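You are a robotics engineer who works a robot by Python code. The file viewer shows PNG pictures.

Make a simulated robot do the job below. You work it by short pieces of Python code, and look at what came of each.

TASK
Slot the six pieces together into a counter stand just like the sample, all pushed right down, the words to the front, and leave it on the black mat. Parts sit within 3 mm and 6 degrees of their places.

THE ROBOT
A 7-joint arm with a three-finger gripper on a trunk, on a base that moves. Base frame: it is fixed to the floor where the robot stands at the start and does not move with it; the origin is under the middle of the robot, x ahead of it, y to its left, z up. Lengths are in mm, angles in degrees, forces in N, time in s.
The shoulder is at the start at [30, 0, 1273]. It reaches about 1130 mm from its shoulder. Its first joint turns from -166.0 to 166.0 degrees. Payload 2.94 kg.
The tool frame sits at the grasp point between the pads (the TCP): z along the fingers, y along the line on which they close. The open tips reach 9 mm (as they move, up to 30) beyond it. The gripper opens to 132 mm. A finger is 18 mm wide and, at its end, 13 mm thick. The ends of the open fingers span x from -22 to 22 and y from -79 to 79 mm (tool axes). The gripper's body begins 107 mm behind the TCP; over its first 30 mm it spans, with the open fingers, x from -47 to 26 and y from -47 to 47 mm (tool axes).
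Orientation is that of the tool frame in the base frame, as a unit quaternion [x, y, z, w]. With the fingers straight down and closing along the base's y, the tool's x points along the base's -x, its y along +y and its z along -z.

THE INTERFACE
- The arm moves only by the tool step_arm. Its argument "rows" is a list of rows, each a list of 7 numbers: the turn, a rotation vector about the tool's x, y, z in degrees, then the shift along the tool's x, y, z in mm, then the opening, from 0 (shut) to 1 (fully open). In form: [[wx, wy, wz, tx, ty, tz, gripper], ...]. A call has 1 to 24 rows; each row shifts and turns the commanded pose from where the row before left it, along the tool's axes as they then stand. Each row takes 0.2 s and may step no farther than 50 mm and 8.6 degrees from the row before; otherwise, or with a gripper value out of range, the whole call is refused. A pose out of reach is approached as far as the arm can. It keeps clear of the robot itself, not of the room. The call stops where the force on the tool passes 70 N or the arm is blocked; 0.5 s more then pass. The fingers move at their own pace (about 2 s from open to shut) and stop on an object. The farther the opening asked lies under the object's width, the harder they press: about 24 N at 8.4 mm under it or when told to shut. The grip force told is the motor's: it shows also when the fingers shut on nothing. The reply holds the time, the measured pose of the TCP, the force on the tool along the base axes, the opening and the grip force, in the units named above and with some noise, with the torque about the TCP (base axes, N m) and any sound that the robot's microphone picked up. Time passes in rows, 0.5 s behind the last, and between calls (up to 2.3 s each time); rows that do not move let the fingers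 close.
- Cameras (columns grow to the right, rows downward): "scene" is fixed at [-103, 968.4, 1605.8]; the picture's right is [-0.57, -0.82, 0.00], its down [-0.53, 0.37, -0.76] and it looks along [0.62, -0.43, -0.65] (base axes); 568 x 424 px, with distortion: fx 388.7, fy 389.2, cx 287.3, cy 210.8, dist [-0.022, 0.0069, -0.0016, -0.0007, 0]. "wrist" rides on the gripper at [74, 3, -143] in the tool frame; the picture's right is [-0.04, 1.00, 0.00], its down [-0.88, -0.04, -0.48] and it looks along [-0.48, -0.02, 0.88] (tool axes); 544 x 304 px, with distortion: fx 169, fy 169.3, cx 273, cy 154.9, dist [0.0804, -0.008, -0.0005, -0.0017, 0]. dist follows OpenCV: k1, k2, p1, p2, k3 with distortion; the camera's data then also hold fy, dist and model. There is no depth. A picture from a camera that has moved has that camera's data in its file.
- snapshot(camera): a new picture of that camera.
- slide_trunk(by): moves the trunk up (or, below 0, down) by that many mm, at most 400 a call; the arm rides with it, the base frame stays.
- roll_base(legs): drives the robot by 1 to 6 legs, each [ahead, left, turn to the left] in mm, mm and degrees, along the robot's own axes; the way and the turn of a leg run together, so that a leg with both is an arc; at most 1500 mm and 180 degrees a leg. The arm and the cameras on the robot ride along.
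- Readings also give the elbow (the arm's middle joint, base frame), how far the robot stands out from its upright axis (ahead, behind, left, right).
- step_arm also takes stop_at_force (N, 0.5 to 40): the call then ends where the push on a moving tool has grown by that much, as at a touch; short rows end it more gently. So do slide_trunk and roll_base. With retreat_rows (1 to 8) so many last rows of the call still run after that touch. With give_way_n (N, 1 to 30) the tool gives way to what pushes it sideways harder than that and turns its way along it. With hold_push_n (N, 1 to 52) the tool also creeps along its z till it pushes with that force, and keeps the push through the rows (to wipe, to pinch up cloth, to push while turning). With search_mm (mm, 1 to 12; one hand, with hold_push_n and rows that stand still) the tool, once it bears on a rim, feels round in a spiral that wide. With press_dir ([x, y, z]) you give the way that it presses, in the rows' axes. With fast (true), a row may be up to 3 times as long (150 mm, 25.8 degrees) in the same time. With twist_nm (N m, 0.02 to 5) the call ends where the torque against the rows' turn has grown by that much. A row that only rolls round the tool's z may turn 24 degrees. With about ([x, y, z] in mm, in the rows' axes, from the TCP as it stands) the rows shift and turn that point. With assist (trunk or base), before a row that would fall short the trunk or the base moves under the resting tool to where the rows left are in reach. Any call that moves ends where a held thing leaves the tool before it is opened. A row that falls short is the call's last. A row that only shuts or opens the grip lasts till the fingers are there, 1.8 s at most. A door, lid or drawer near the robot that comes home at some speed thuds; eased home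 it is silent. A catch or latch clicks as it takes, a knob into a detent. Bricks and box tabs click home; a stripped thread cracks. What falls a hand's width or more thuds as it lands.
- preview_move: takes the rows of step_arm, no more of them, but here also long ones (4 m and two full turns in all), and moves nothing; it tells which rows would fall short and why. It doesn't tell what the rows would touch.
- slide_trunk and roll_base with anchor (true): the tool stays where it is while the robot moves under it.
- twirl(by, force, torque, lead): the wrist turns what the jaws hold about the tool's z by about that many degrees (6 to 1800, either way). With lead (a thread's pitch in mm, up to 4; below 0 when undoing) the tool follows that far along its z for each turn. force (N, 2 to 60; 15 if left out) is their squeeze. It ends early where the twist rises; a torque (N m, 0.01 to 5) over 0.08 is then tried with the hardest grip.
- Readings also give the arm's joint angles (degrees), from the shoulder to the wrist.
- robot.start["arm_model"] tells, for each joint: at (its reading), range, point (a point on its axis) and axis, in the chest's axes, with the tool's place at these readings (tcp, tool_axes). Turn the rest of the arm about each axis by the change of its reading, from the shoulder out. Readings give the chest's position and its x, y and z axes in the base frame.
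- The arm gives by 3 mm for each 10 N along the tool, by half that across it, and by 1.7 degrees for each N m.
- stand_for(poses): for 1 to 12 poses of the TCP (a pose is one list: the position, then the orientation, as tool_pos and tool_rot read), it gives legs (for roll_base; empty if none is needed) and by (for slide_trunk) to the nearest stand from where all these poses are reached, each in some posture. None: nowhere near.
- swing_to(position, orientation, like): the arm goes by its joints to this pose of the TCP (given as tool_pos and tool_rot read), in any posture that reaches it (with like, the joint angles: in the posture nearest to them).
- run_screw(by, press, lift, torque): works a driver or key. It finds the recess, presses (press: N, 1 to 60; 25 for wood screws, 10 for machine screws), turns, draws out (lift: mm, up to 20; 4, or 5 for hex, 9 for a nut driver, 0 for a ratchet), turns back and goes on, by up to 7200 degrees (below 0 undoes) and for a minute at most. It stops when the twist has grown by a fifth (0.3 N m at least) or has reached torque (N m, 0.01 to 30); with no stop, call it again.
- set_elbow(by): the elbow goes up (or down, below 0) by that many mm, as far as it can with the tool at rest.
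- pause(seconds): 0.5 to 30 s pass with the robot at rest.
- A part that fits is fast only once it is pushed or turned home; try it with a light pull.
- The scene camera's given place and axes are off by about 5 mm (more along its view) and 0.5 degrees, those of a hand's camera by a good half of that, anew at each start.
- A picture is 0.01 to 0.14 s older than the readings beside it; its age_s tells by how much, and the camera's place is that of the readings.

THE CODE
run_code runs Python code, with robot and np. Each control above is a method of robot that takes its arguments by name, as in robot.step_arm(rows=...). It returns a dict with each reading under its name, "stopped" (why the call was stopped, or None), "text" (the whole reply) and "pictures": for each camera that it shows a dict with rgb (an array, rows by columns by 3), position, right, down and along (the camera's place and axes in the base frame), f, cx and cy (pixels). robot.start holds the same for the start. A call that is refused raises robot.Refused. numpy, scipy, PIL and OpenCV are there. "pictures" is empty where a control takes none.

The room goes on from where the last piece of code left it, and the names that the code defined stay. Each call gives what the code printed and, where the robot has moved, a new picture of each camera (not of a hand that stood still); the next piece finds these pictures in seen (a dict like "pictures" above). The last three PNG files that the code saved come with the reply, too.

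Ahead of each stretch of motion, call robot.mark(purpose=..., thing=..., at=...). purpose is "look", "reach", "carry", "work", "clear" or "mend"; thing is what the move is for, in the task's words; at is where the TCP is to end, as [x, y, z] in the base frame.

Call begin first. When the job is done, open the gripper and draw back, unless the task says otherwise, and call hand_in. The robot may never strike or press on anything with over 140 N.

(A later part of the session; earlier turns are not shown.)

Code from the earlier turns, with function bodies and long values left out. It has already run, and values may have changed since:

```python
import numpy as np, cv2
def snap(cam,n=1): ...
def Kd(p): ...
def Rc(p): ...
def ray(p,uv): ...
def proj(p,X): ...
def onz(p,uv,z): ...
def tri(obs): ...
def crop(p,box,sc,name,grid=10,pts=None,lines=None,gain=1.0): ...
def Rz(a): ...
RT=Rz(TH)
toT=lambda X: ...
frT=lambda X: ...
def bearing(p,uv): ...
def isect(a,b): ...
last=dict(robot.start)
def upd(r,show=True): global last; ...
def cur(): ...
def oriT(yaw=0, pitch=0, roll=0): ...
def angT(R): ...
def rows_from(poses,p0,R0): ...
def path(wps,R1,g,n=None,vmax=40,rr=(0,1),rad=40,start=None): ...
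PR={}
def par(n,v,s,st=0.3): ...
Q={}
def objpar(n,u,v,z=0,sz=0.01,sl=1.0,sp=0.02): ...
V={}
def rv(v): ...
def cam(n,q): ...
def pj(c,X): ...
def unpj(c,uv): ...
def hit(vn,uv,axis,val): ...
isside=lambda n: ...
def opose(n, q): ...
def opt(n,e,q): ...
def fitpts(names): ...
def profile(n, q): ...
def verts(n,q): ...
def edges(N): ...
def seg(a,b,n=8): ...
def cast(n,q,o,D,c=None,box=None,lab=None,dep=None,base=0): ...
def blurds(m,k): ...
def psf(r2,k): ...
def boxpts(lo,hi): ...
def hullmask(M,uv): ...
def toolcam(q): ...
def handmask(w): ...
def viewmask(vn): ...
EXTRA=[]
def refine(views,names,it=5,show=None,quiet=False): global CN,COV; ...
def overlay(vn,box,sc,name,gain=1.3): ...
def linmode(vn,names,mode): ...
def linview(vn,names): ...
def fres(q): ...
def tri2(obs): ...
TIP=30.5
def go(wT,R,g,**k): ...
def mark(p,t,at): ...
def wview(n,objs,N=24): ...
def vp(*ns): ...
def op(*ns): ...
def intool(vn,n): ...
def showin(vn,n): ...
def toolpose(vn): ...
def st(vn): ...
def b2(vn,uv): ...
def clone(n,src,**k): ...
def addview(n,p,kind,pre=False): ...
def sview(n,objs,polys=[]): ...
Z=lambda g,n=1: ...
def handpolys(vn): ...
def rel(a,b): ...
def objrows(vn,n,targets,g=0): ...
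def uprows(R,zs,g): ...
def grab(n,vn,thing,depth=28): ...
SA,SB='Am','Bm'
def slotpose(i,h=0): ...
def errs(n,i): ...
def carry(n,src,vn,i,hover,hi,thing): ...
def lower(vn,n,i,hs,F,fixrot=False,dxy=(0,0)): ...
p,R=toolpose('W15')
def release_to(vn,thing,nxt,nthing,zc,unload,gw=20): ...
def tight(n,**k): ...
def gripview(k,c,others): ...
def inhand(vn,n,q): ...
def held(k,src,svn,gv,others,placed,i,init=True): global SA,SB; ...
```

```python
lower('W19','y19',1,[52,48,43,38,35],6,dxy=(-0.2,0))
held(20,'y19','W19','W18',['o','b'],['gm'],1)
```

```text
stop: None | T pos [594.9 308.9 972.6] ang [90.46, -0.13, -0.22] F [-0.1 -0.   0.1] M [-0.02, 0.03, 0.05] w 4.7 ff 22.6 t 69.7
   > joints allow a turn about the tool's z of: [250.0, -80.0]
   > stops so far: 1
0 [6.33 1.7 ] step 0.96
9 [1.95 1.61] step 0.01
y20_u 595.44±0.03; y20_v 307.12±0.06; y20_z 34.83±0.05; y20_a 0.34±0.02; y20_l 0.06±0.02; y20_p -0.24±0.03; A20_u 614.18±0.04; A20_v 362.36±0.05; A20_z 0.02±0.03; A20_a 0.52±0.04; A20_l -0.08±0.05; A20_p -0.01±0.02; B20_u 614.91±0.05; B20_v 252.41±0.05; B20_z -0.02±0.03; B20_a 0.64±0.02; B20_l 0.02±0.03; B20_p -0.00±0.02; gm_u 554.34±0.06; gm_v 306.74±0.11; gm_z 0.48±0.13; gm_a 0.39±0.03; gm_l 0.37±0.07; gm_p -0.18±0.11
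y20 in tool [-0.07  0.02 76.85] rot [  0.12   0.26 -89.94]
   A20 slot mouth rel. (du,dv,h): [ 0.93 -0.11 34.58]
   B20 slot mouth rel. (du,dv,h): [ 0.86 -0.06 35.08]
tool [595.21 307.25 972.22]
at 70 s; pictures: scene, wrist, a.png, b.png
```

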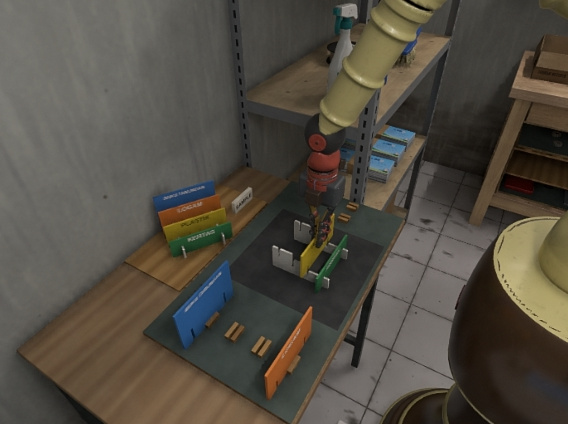

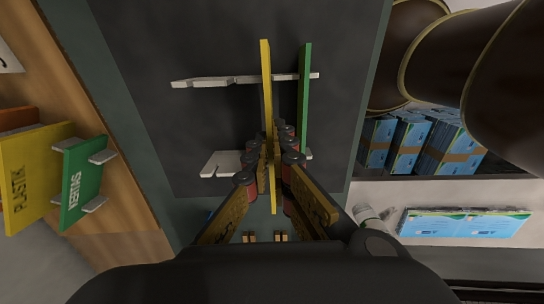

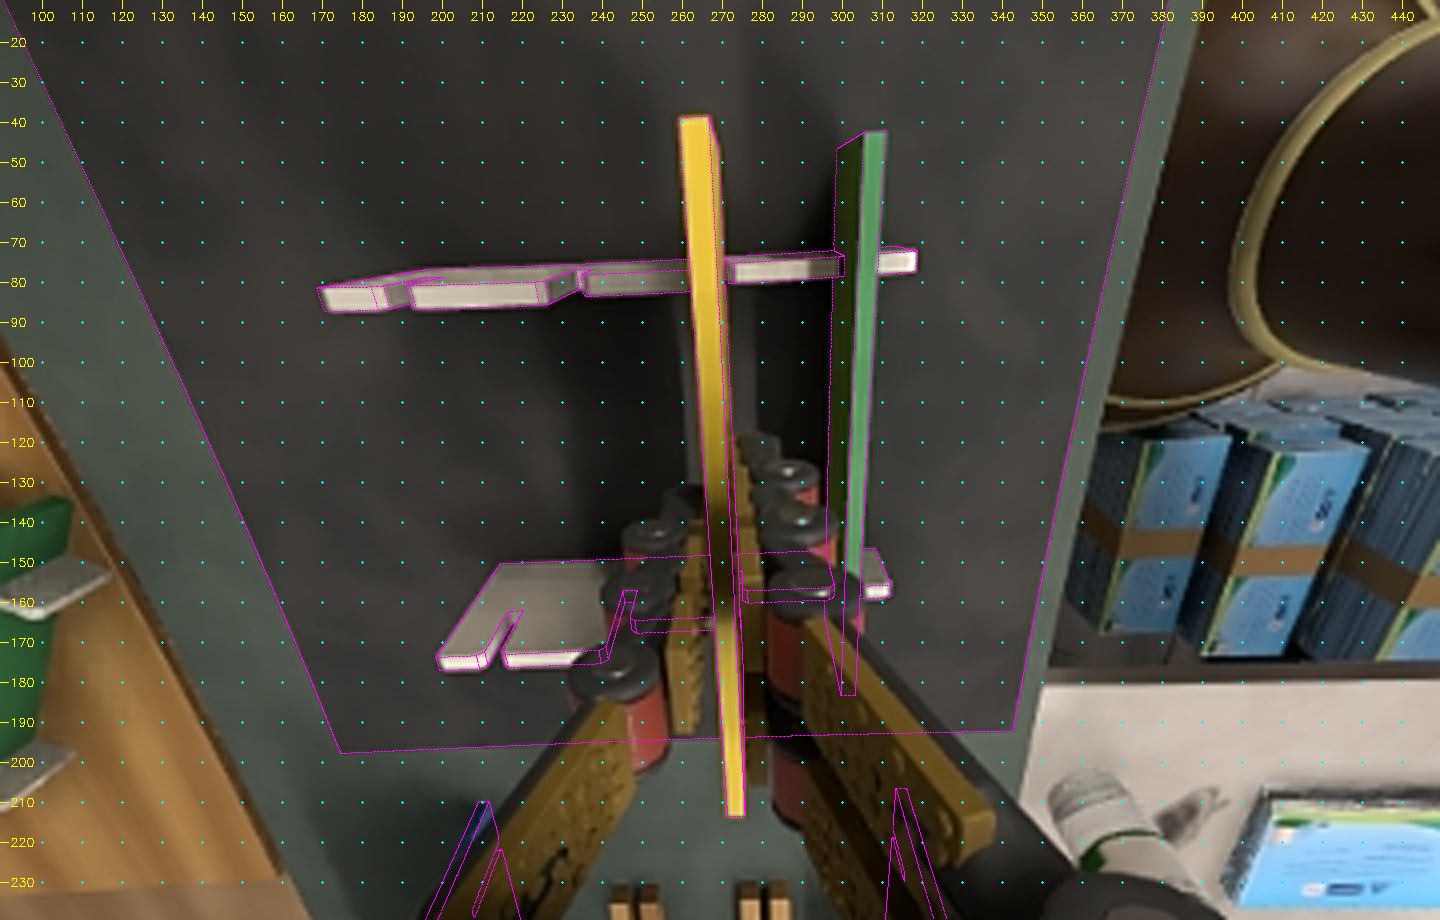

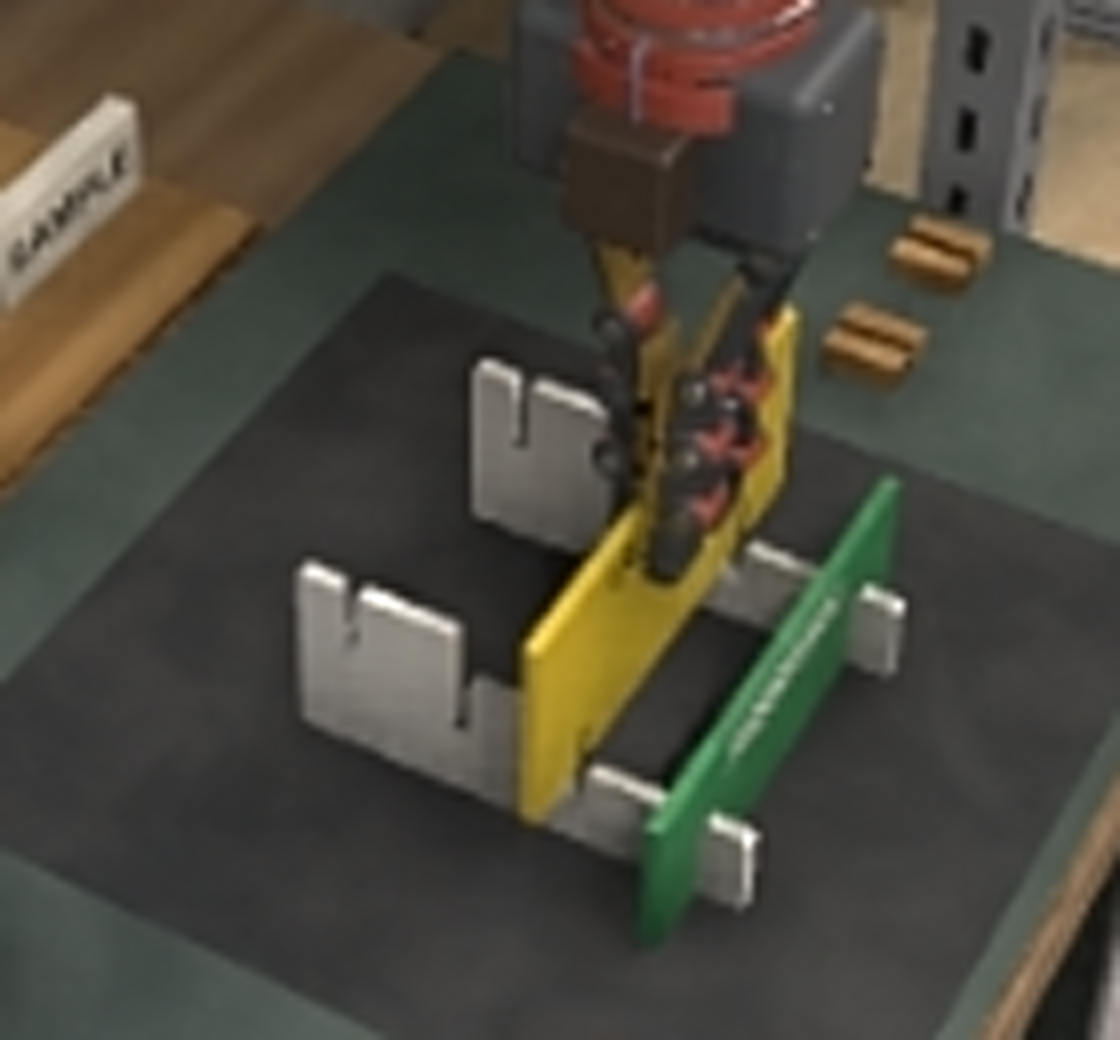

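```python
lower('W20','y20',1,[34.2,33,31,28,24,20,17,15,13,10,7,4,2,0.5,-1,-2,-3,-4],12,dxy=(0.2,0))
held(21,'y20','W20','W18',['o','b'],['gm'],1)
```

```text
stop: None | T pos [594.8 307.6 938.5] ang [90.21, -0.03, -0.16] F [-0.9 -1.2 10.3] M [0.09, 0.12, -0.02] w 4.7 ff 22.5 t 73.5
   > joints allow a turn about the tool's z of: [250.0, -80.0]
   > stops so far: 1
0 [6.35 1.72] step 0.51
9 [2.   1.63] step 0.01
y21_u 595.30±0.03; y21_v 306.96±0.06; y21_z 0.41±0.05; y21_a 0.35±0.02; y21_l 0.09±0.02; y21_p -0.07±0.03; A21_u 614.81±0.04; A21_v 362.34±0.06; A21_z 0.02±0.03; A21_a 0.54±0.04; A21_l -0.11±0.06; A21_p -0.01±0.02; B21_u 615.61±0.05; B21_v 252.62±0.05; B21_z -0.03±0.03; B21_a 0.55±0.02; B21_l 0.04±0.03; B21_p 0.00±0.02; gm_u 554.75±0.06; gm_v 306.88±0.12; gm_z 0.48±0.14; gm_a 0.43±0.04; gm_l 0.29±0.07; gm_p -0.14±0.12
y21 in tool [-0.05  0.01 76.85] rot [  0.11   0.28 -89.94]
   A21 slot mouth rel. (du,dv,h): [ 0.15 -0.2   0.33]
   B21 slot mouth rel. (du,dv,h): [ 0.01 -0.47  0.51]
tool [595.09 306.86 937.8 ]
at 74 s; pictures: scene, wrist, a.png, b.png
```

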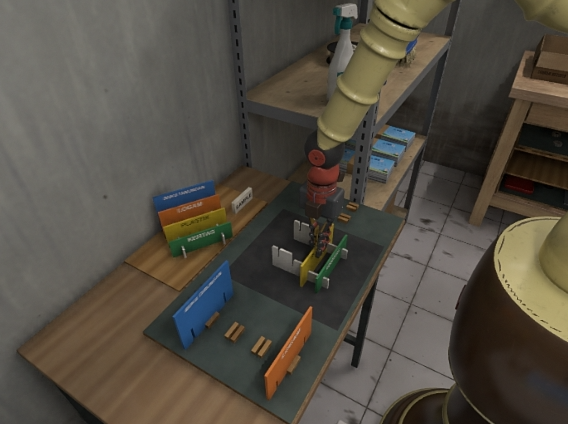

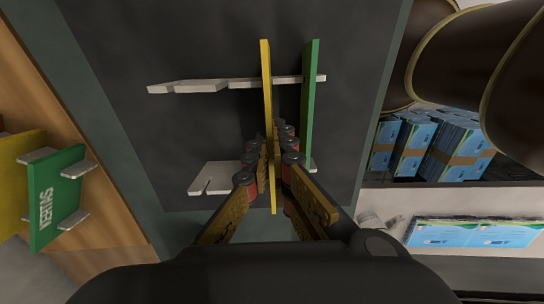

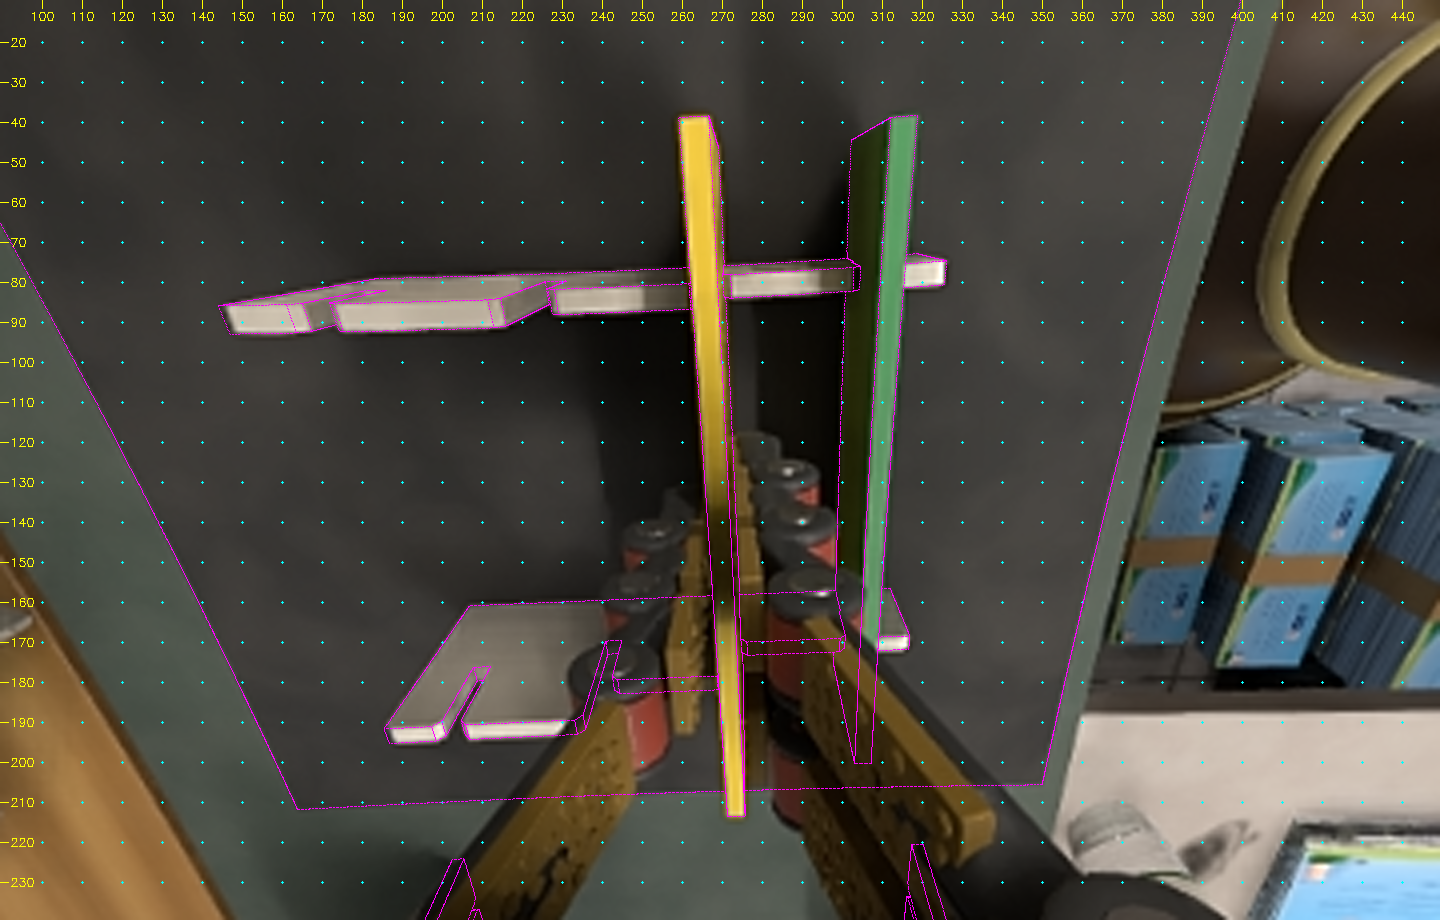

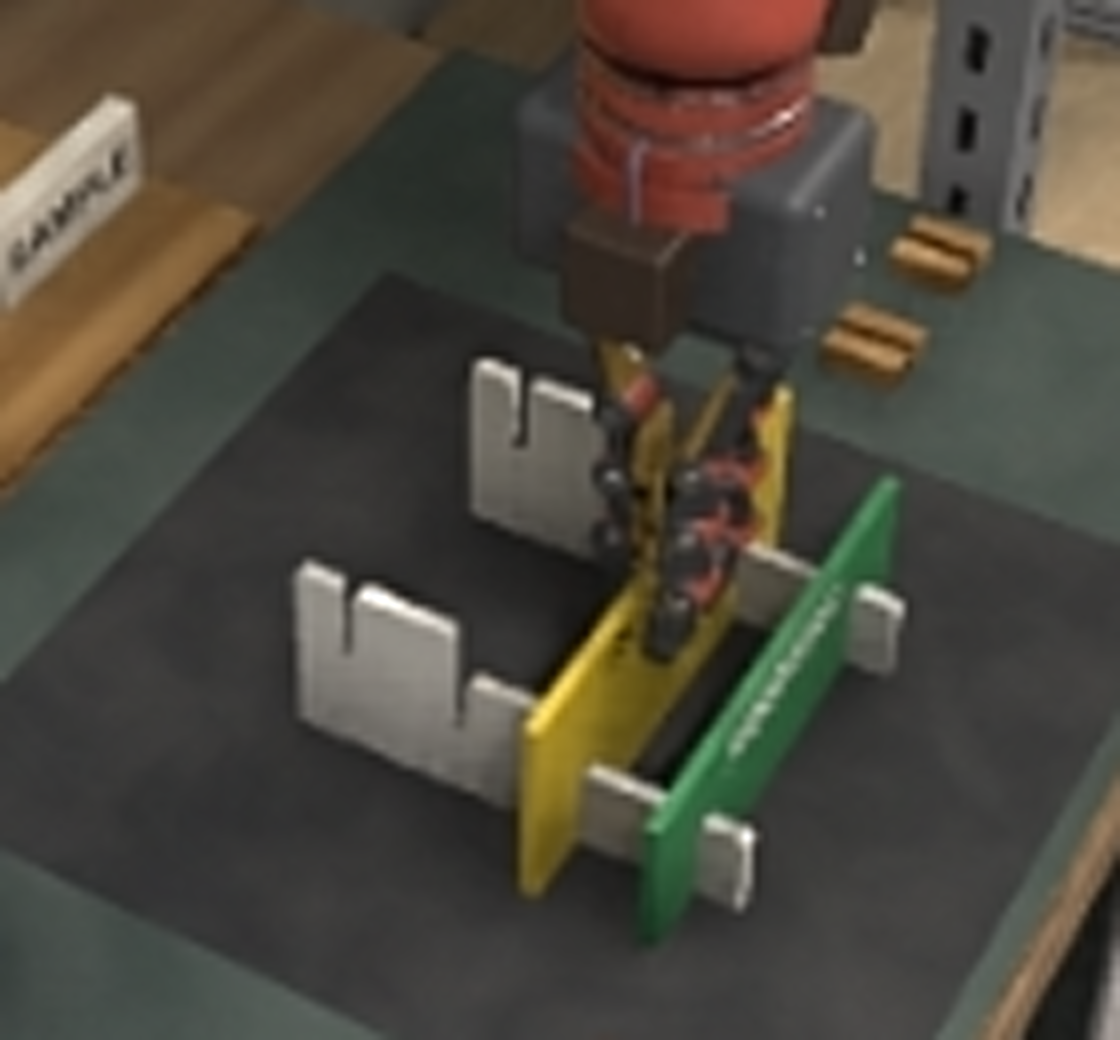

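```python
release_to('W21','yellow plate','o','orange plate',1018,3.2)
W22=wview('W22',list('mob'));refine(['W22'],vp('W22'),8,show=lambda n:True);showin('W22','o');print(toolpose('W22')[0])
```

```text
stop: None | T pos [594.7 308.9 983.7] ang [90.21, -0.1, -0.06] F [ 1.5 -0.7  0.1] M [0.0, -0.01, -0.04] w 20.0 ff 0.0 t 76.5
   > joints allow a turn about the tool's z of: [250.0, -80.0]
   > stops so far: 1
stop: None | T pos [517.4 579.  997.6] ang [90.21, -0.16, 0.03] F [0.2 0.1 0. ] M [0.01, -0.03, 0.0] w 23.9 ff 0.1 t 80.3
   > joints allow a turn about the tool's z of: [220.0, -110.0]
   > stops so far: 1
0 [2.13] step 0.14
7 [1.09] step 0.02
W22_rx 0.19±0.01; W22_ry -0.08±0.01; W22_rz 0.06±0.01; W22_tx 0.29±0.04; W22_ty -0.80±0.05; W22_tz -0.54±0.04
o in tool [  0.53   0.74 136.98] rot [  0.11  -0.05 -90.1 ]
[516.3  578.3  997.79]
at 80 s; pictures: scene, wrist
```

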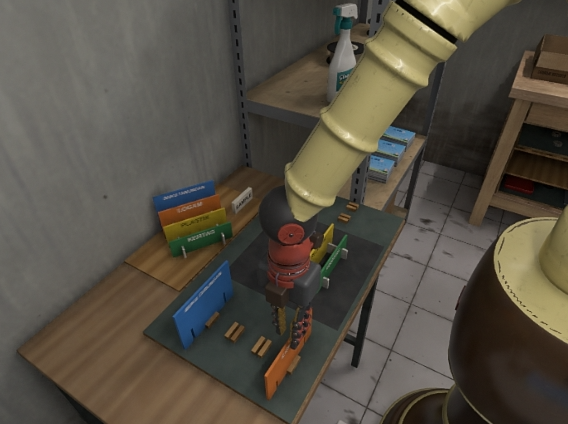

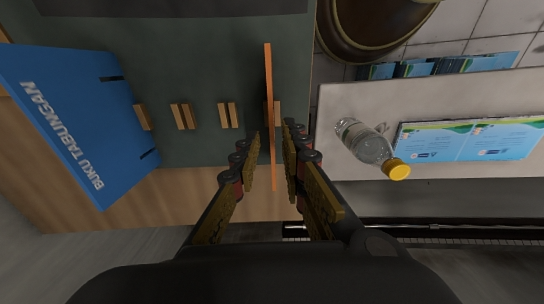

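```python
grab('o','W22','orange plate');gripview(23,'o',['b'])
carry('o24','o23','W23',2,73,105,'orange plate')
clone('ym','y21')
held(24,'o23','W23','W23',['b'],['gm','ym'],2)
```

```text
stop: None | T pos [514. 577. 959.] ang [90.21, -0.22, 0.13] F [-0.2  0.1 -1.3] M [-0.02, -0.01, 0.03] w 5.1 ff 22.1 t 82.6
   > mean force: [0.13, 0.1, 0.16]
   > joints allow a turn about the tool's z of: [220.0, -110.0]
   > stops so far: 1
0 [2.96] step 0.46
7 [1.05] step 0.02
o23_u 515.50±0.04; o23_v 577.48±0.01; o23_z 0.27±0.01; o23_a 0.29±0.01; o23_l 0.16±0.02; o23_p 0.00±0.01
o23 in tool [-0.67 -0.02 97.1 ] rot [  0.25  -0.   -90.03]
tool [515.48 577.09 957.91]
stop: None | T pos [ 633.8  308.  1029.9] ang [90.21, -0.22, 0.13] F [-0.3 -1.2  0.1] M [0.02, 0.0, 0.01] w 5.0 ff 22.6 t 86.6
   > joints allow a turn about the tool's z of: [260.0, -80.0]
   > stops so far: 1
0 [5.12 1.78] step 1.07
9 [2.08 1.66] step 0.01
o24_u 634.13±0.04; o24_v 308.15±0.06; o24_z 72.59±0.06; o24_a 0.32±0.02; o24_l -0.33±0.03; o24_p -0.00±0.03; A24_u 615.05±0.06; A24_v 362.56±0.09; A24_z 0.01±0.03; A24_a 0.56±0.05; A24_l 0.18±0.13; A24_p -0.00±0.02; B24_u 615.71±0.05; B24_v 252.55±0.05; B24_z 0.01±0.03; B24_a 0.67±0.02; B24_l -0.08±0.04; B24_p -0.00±0.02; gm_u 554.73±0.09; gm_v 307.07±0.11; gm_z 0.48±0.10; gm_a 0.43±0.03; gm_l 0.29±0.10; gm_p -0.16±0.09; ym_u 595.24±0.05; ym_v 307.08±0.11; ym_z 0.73±0.10; ym_a 0.37±0.03; ym_l -0.11±0.04; ym_p -0.05±0.08
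o24 in tool [-0.68 -0.65 97.13] rot [ -0.15  -0.4  -89.96]
   A24 slot mouth rel. (du,dv,h): [-1.22  0.64 72.58]
   B24 slot mouth rel. (du,dv,h): [-1.26  0.28 72.59]
tool [ 633.52  307.75 1030.26]
at 87 s; pictures: scene, wrist, a.png, b.png
```

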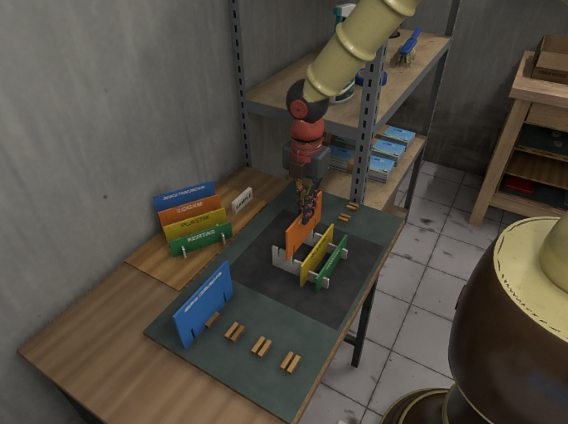

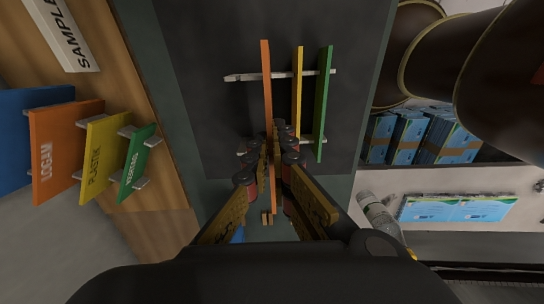

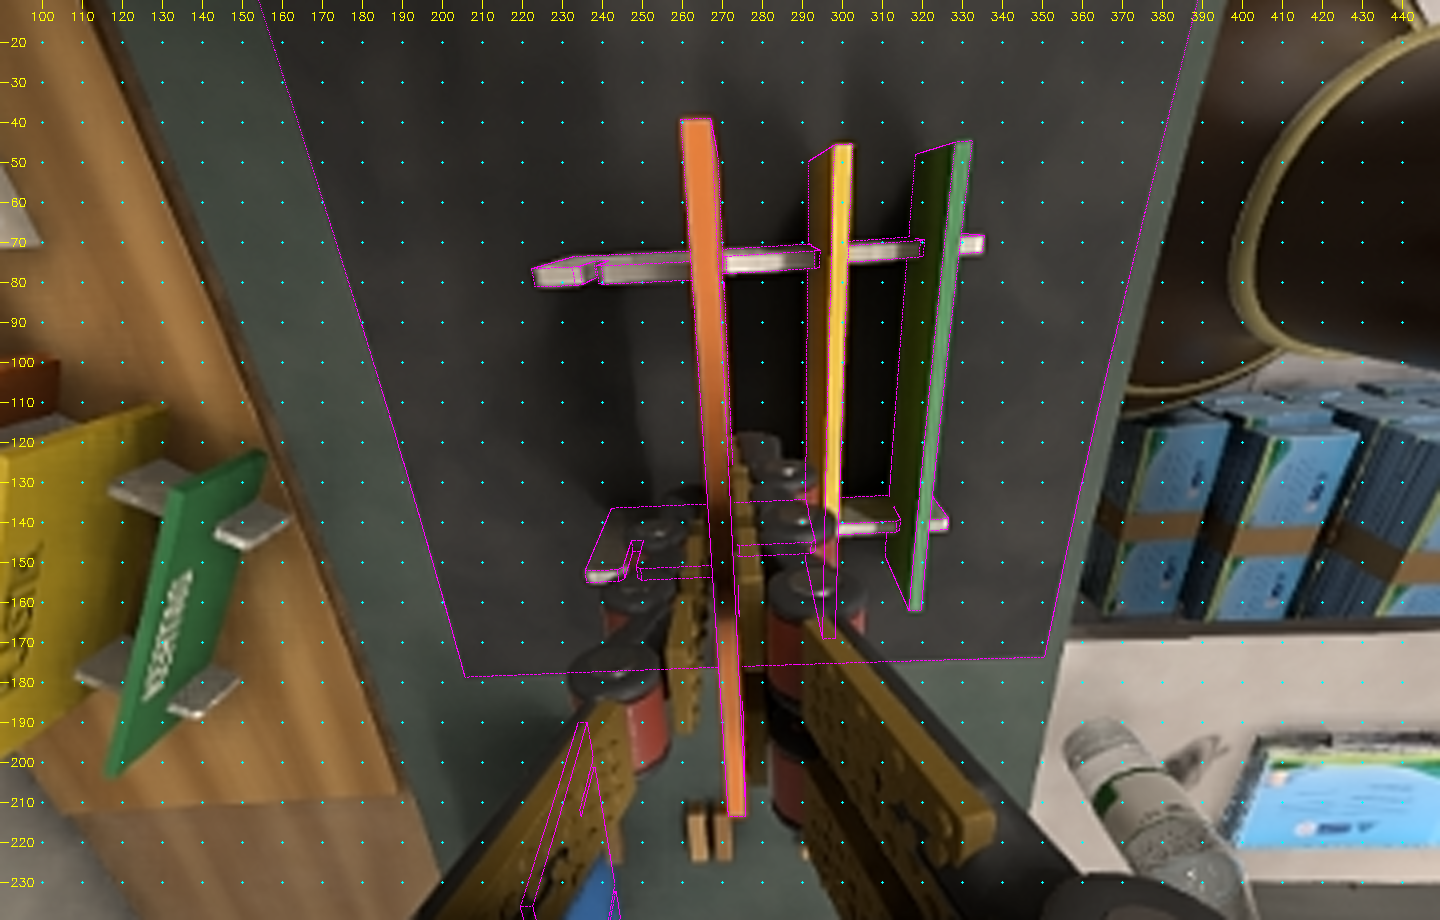

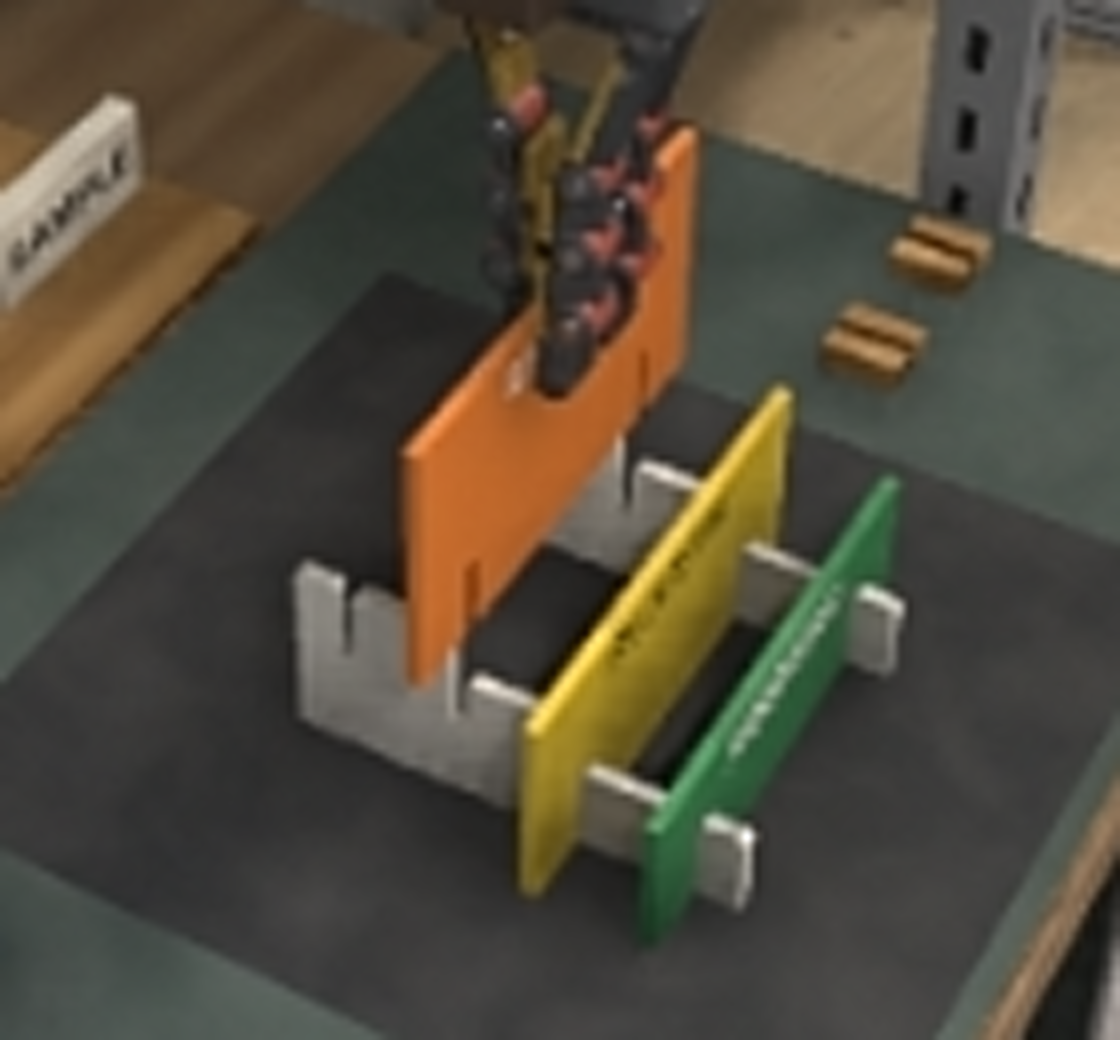

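```python
lower('W24','o24',2,[69,65,60,56,53],6,dxy=(-0.7,0.1))
held(25,'o24','W24','W23',['b'],['gm','ym'],2)
```

```text
stop: None | T pos [ 634.5  308.1 1012.1] ang [90.21, -0.22, 0.13] F [-0.2 -0.9  0.4] M [0.05, -0.01, -0.05] w 5.0 ff 22.8 t 88.0
   > joints allow a turn about the tool's z of: [260.0, -80.0]
   > stops so far: 1
0 [3.81 1.7 ] step 0.51
9 [2.17 1.68] step 0.03
o25_u 634.80±0.04; o25_v 308.57±0.06; o25_z 53.94±0.06; o25_a 0.35±0.02; o25_l -0.32±0.03; o25_p -0.04±0.03; A25_u 615.05±0.06; A25_v 362.54±0.10; A25_z -0.02±0.03; A25_a 0.63±0.05; A25_l 0.25±0.14; A25_p -0.01±0.02; B25_u 615.69±0.05; B25_v 252.62±0.06; B25_z 0.01±0.03; B25_a 0.60±0.02; B25_l -0.10±0.04; B25_p -0.01±0.02; gm_u 554.81±0.09; gm_v 306.98±0.10; gm_z 0.61±0.10; gm_a 0.32±0.03; gm_l 0.12±0.10; gm_p -0.22±0.09; ym_u 595.32±0.05; ym_v 306.83±0.11; ym_z 0.35±0.10; ym_a 0.29±0.03; ym_l -0.00±0.04; ym_p -0.31±0.07
o25 in tool [-0.68 -0.68 97.11] rot [ -0.16  -0.43 -89.95]
   A25 slot mouth rel. (du,dv,h): [-0.57  1.05 53.9 ]
   B25 slot mouth rel. (du,dv,h): [-0.54  0.66 53.97]
tool [ 634.21  308.24 1011.59]
at 88 s; pictures: scene, wrist, a.png, b.png
```

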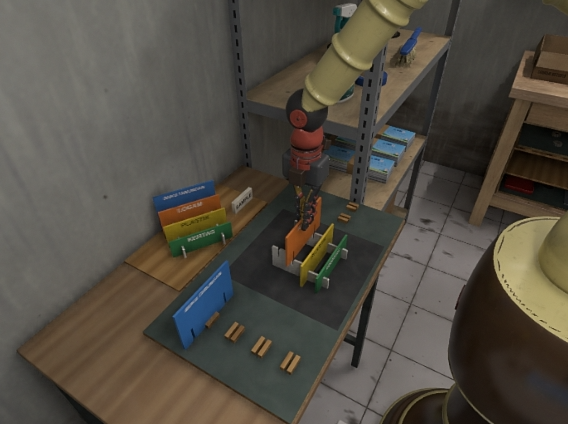

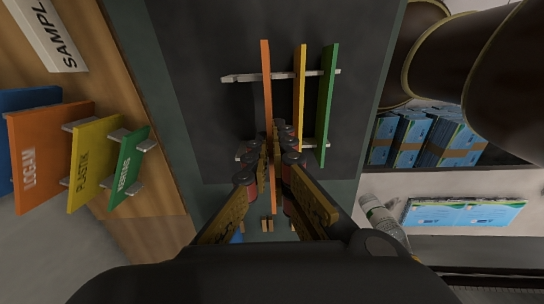

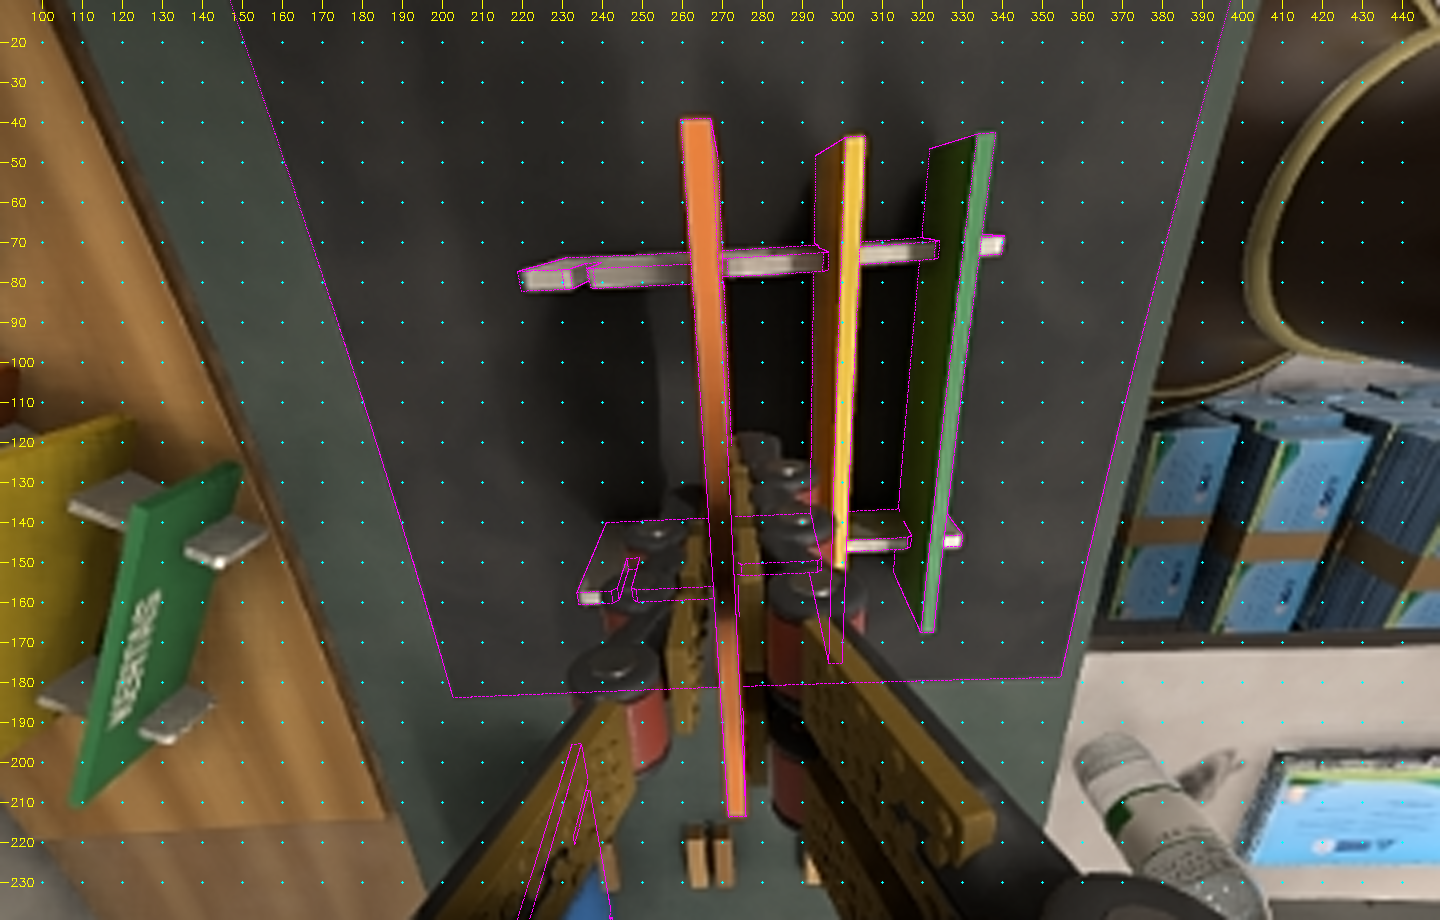

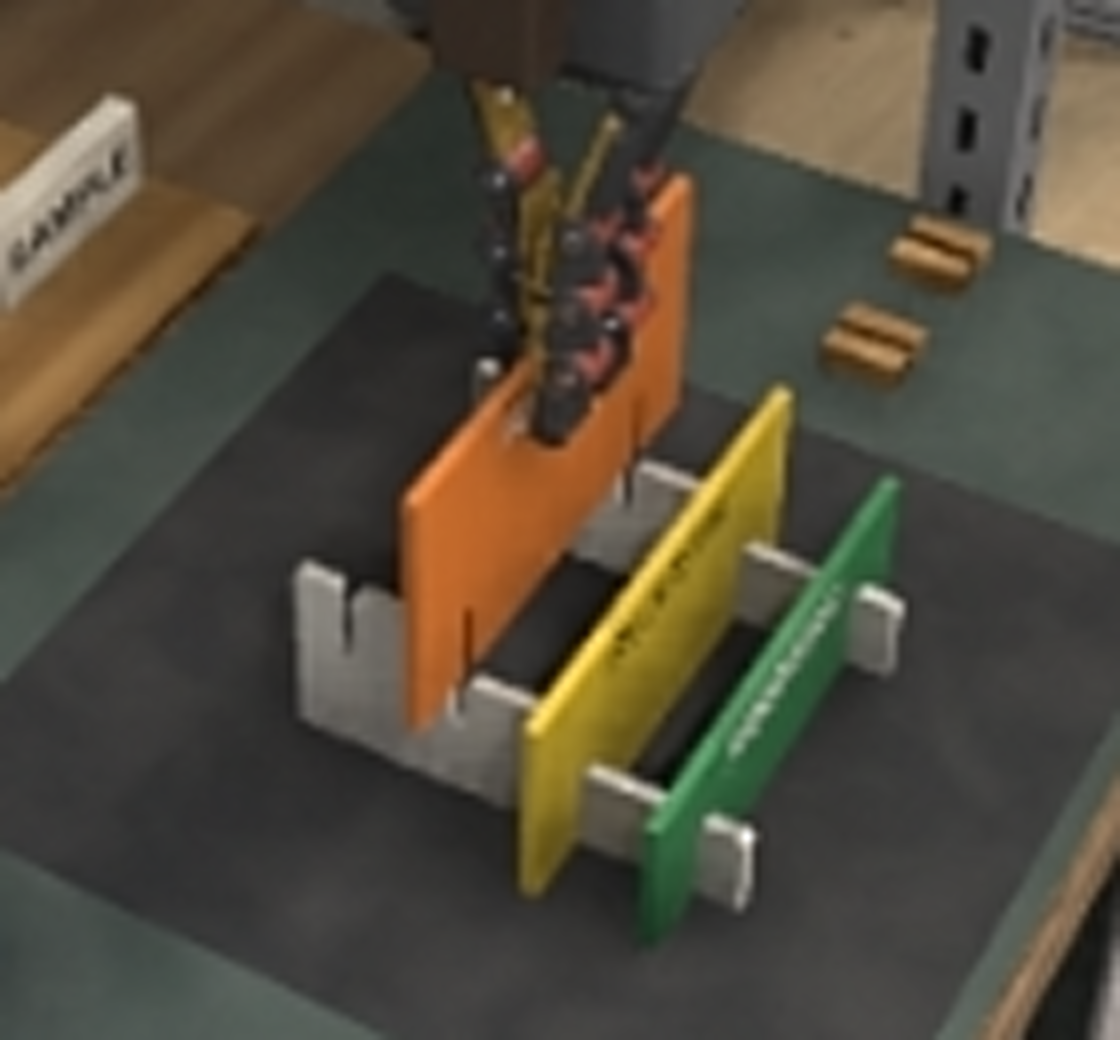

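```python
lower('W25','o25',2,[52,49.5,47,43,39,35,31,28.5,26,22,18,14,10,7,4,2,0.5,-1,-2,-3,-4],12,dxy=(0.1,0))
held(26,'o25','W25','W23',['b'],['gm','ym'],2)
```

```text
stop: None | T pos [634.3 307.  959. ] ang [90.21, -0.22, 0.13] F [-0.9 -0.6 11. ] M [0.04, 0.11, -0.01] w 5.0 ff 22.4 t 92.4
   > joints allow a turn about the tool's z of: [260.0, -80.0]
   > stops so far: 1
0 [5.13 2.05] step 0.75
9 [1.88 1.69] step 0.01
o26_u 635.93±0.04; o26_v 306.86±0.06; o26_z 0.73±0.05; o26_a 0.34±0.02; o26_l 0.28±0.02; o26_p -0.01±0.03; A26_u 615.79±0.06; A26_v 362.06±0.10; A26_z 0.01±0.03; A26_a 0.28±0.05; A26_l 0.27±0.13; A26_p -0.00±0.02; B26_u 616.24±0.06; B26_v 252.10±0.05; B26_z -0.01±0.03; B26_a 0.12±0.02; B26_l -0.02±0.03; B26_p -0.01±0.02; gm_u 555.52±0.07; gm_v 307.06±0.09; gm_z 0.52±0.09; gm_a 0.38±0.03; gm_l 0.49±0.07; gm_p -0.05±0.08; ym_u 595.57±0.05; ym_v 307.11±0.09; ym_z 0.88±0.09; ym_a 0.44±0.02; ym_l 0.28±0.04; ym_p 0.03±0.06
o26 in tool [-0.65  0.05 97.08] rot [  0.3    0.06 -89.94]
   A26 slot mouth rel. (du,dv,h): [-0.19 -0.3   0.71]
   B26 slot mouth rel. (du,dv,h): [ 0.01 -0.29  0.75]
tool [636.06 306.49 958.35]
at 92 s; pictures: scene, wrist, a.png, b.png
```

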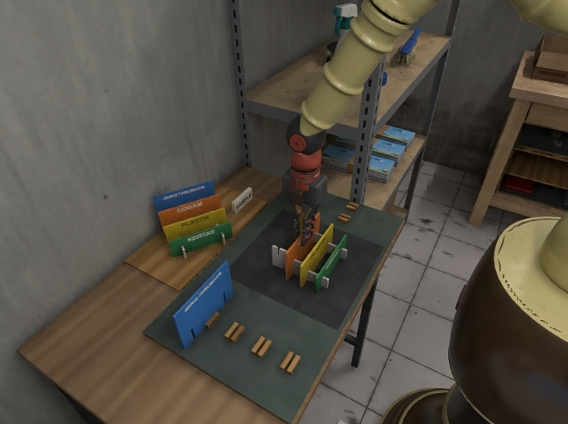

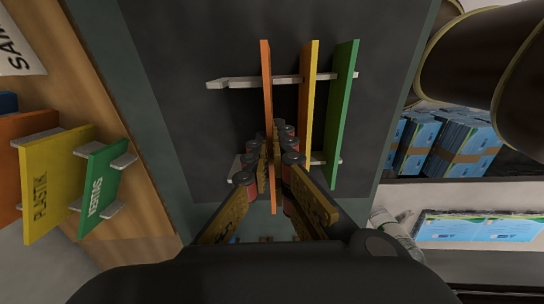

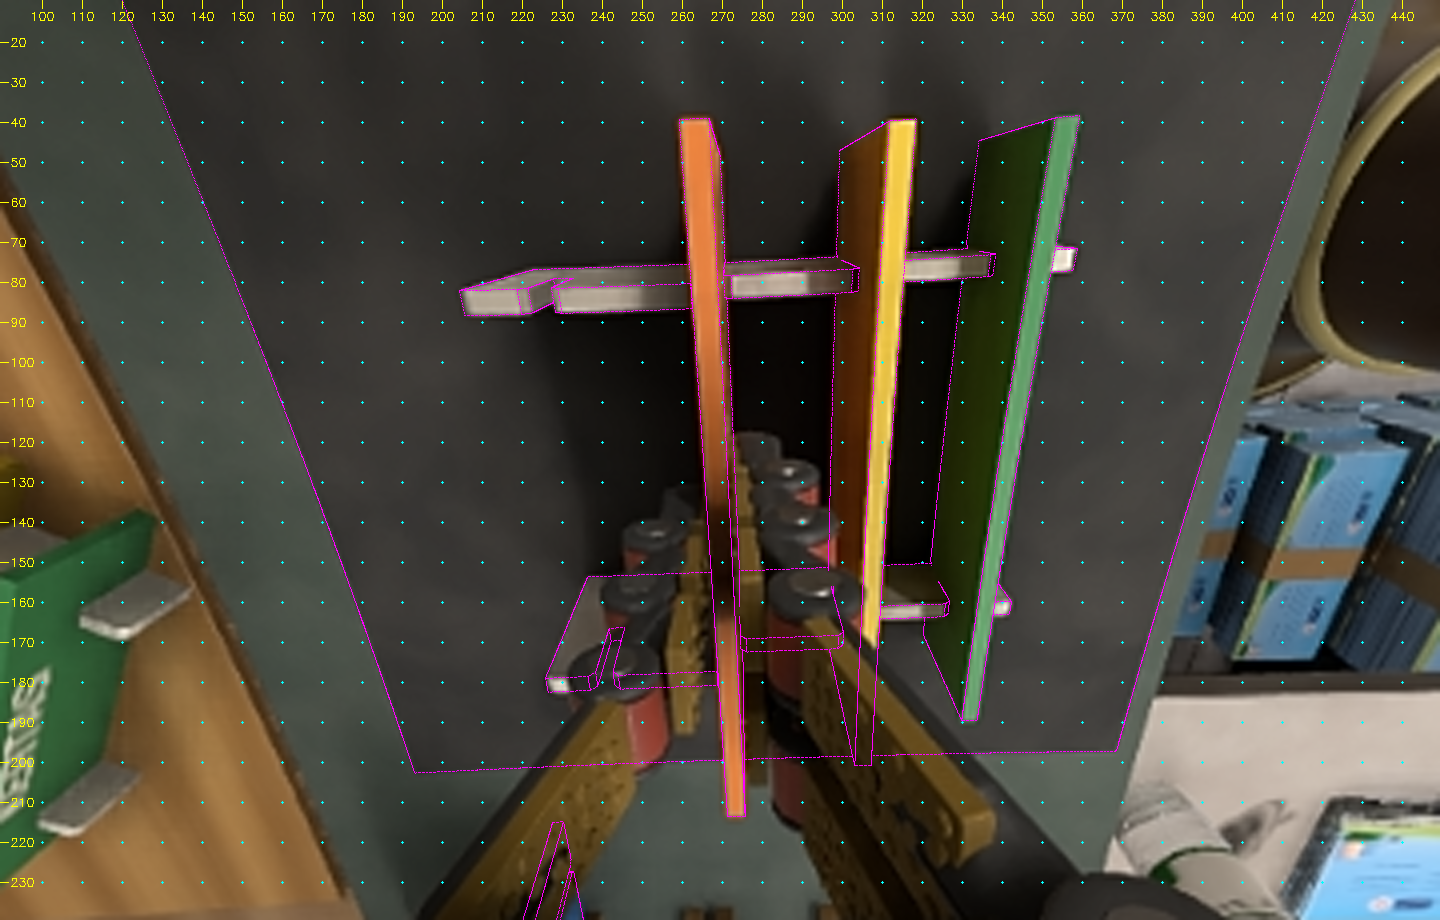

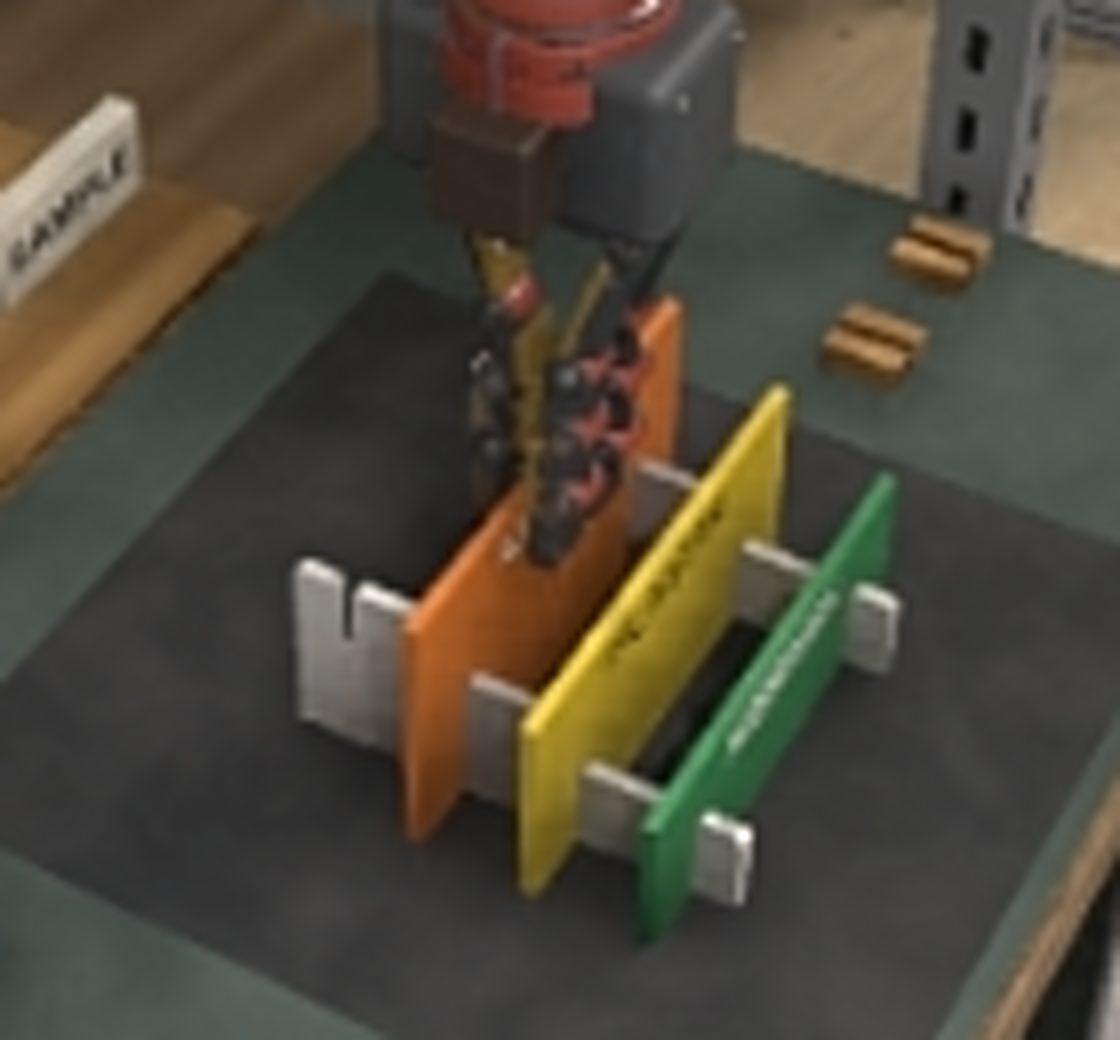

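```python
release_to('W26','orange plate','b','blue plate',1040,3.4)
W27=wview('W27',list('mb'));refine(['W27'],vp('W27'),8,show=lambda n:True);showin('W27','b');print(toolpose('W27')[0])
```

```text
stop: None | T pos [ 635.7  308.3 1000.8] ang [90.37, 0.1, 0.06] F [ 0.  -0.1 -0.2] M [0.03, -0.01, 0.02] w 19.8 ff 0.2 t 94.6
   > joints allow a turn about the tool's z of: [250.0, -80.0]
   > stops so far: 1
stop: None | T pos [ 724.   579.  1022.1] ang [90.21, 0.16, -0.03] F [-0.2 -0.9  0.1] M [0.0, -0.02, 0.0] w 24.2 ff 0.0 t 98.2
   > joints allow a turn about the tool's z of: [230.0, -100.0]
   > stops so far: 1
0 [2.59] step 0.58
7 [1.11] step 0.01
W27_rx -0.00±0.02; W27_ry -0.16±0.02; W27_rz -0.08±0.01; W27_tx 0.90±0.06; W27_ty -0.81±0.09; W27_tz -1.15±0.12
b in tool [  0.12  -0.57 160.97] rot [ -0.18   0.1  -90.11]
[ 724.91  577.83 1021.77]
at 98 s; pictures: scene, wrist
```

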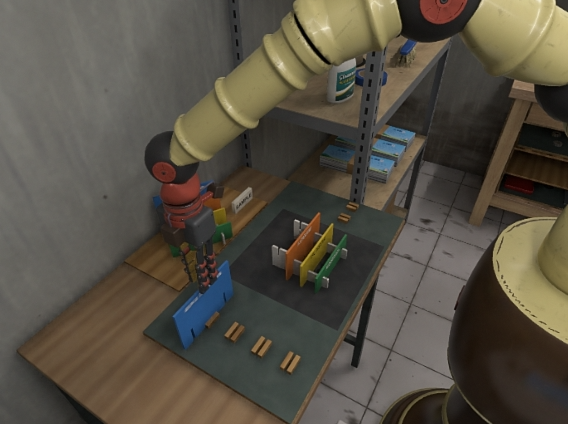

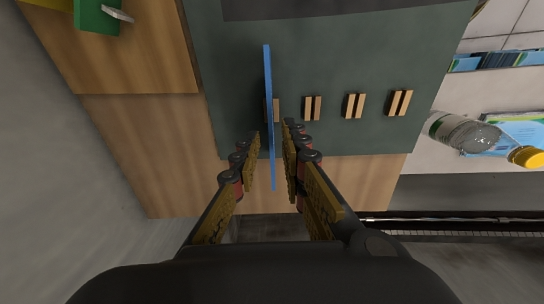

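```python
grab('b','W27','blue plate');gripview(28,'b',[])
carry('b29','b28','W28',3,73,100,'blue plate')
clone('om','o26')
held(29,'b28','W28','W28',[],['gm','ym','om'],3)
```

```text
stop: None | T pos [726.2 578.7 981. ] ang [90.37, 0.1, 0.06] F [ 0.5 -0.4  1.1] M [0.0, -0.01, -0.01] w 4.9 ff 22.0 t 100.4
   > mean force: [-0.06, 0.15, 0.04]
   > joints allow a turn about the tool's z of: [230.0, -100.0]
   > stops so far: 1
0 [2.8] step 0.71
7 [1.11] step 0.01
b28_u 726.10±0.08; b28_v 578.14±0.01; b28_z 0.27±0.01; b28_a 0.28±0.02; b28_l 0.36±0.07; b28_p -0.00±0.01
b28 in tool [ -0.35   0.28 119.7 ] rot [  0.14   0.33 -90.02]
tool [726.53 577.55 980.51]
stop: None | T pos [ 675.2  306.3 1054.7] ang [90.37, 0.1, 0.06] F [ 0.6 -0.2  1.1] M [-0.01, -0.03, 0.02] w 4.9 ff 22.3 t 104.4
   > joints allow a turn about the tool's z of: [260.0, -80.0]
   > stops so far: 1
0 [2.63 1.83] step 0.44
9 [2.07 1.75] step 0.05
b29_u 675.68±0.05; b29_v 307.89±0.07; b29_z 74.95±0.08; b29_a 0.38±0.02; b29_l 0.19±0.03; b29_p -0.05±0.03; A29_u 616.12±0.08; A29_v 362.09±0.13; A29_z -0.01±0.03; A29_a 0.30±0.06; A29_l 0.49±0.16; A29_p -0.00±0.02; B29_u 616.68±0.08; B29_v 252.17±0.07; B29_z 0.01±0.03; B29_a 0.16±0.03; B29_l 0.05±0.06; B29_p -0.01±0.02; gm_u 555.53±0.10; gm_v 307.07±0.10; gm_z 0.70±0.09; gm_a 0.39±0.03; gm_l 0.55±0.11; gm_p -0.12±0.08; ym_u 595.65±0.06; ym_v 307.05±0.08; ym_z 0.63±0.08; ym_a 0.35±0.02; ym_l 0.40±0.05; ym_p -0.17±0.05; om_u 635.91±0.08; om_v 306.90±0.17; om_z 1.16±0.13; om_a 0.37±0.04; om_l -0.15±0.06; om_p -0.04±0.09
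b29 in tool [ -0.36   0.1  119.73] rot [  0.05   0.24 -89.94]
   A29 slot mouth rel. (du,dv,h): [-0.8   1.12 74.91]
   B29 slot mouth rel. (du,dv,h): [-0.62  0.62 74.98]
tool [ 675.78  307.37 1055.22]
at 104 s; pictures: scene, wrist, a.png, b.png
```

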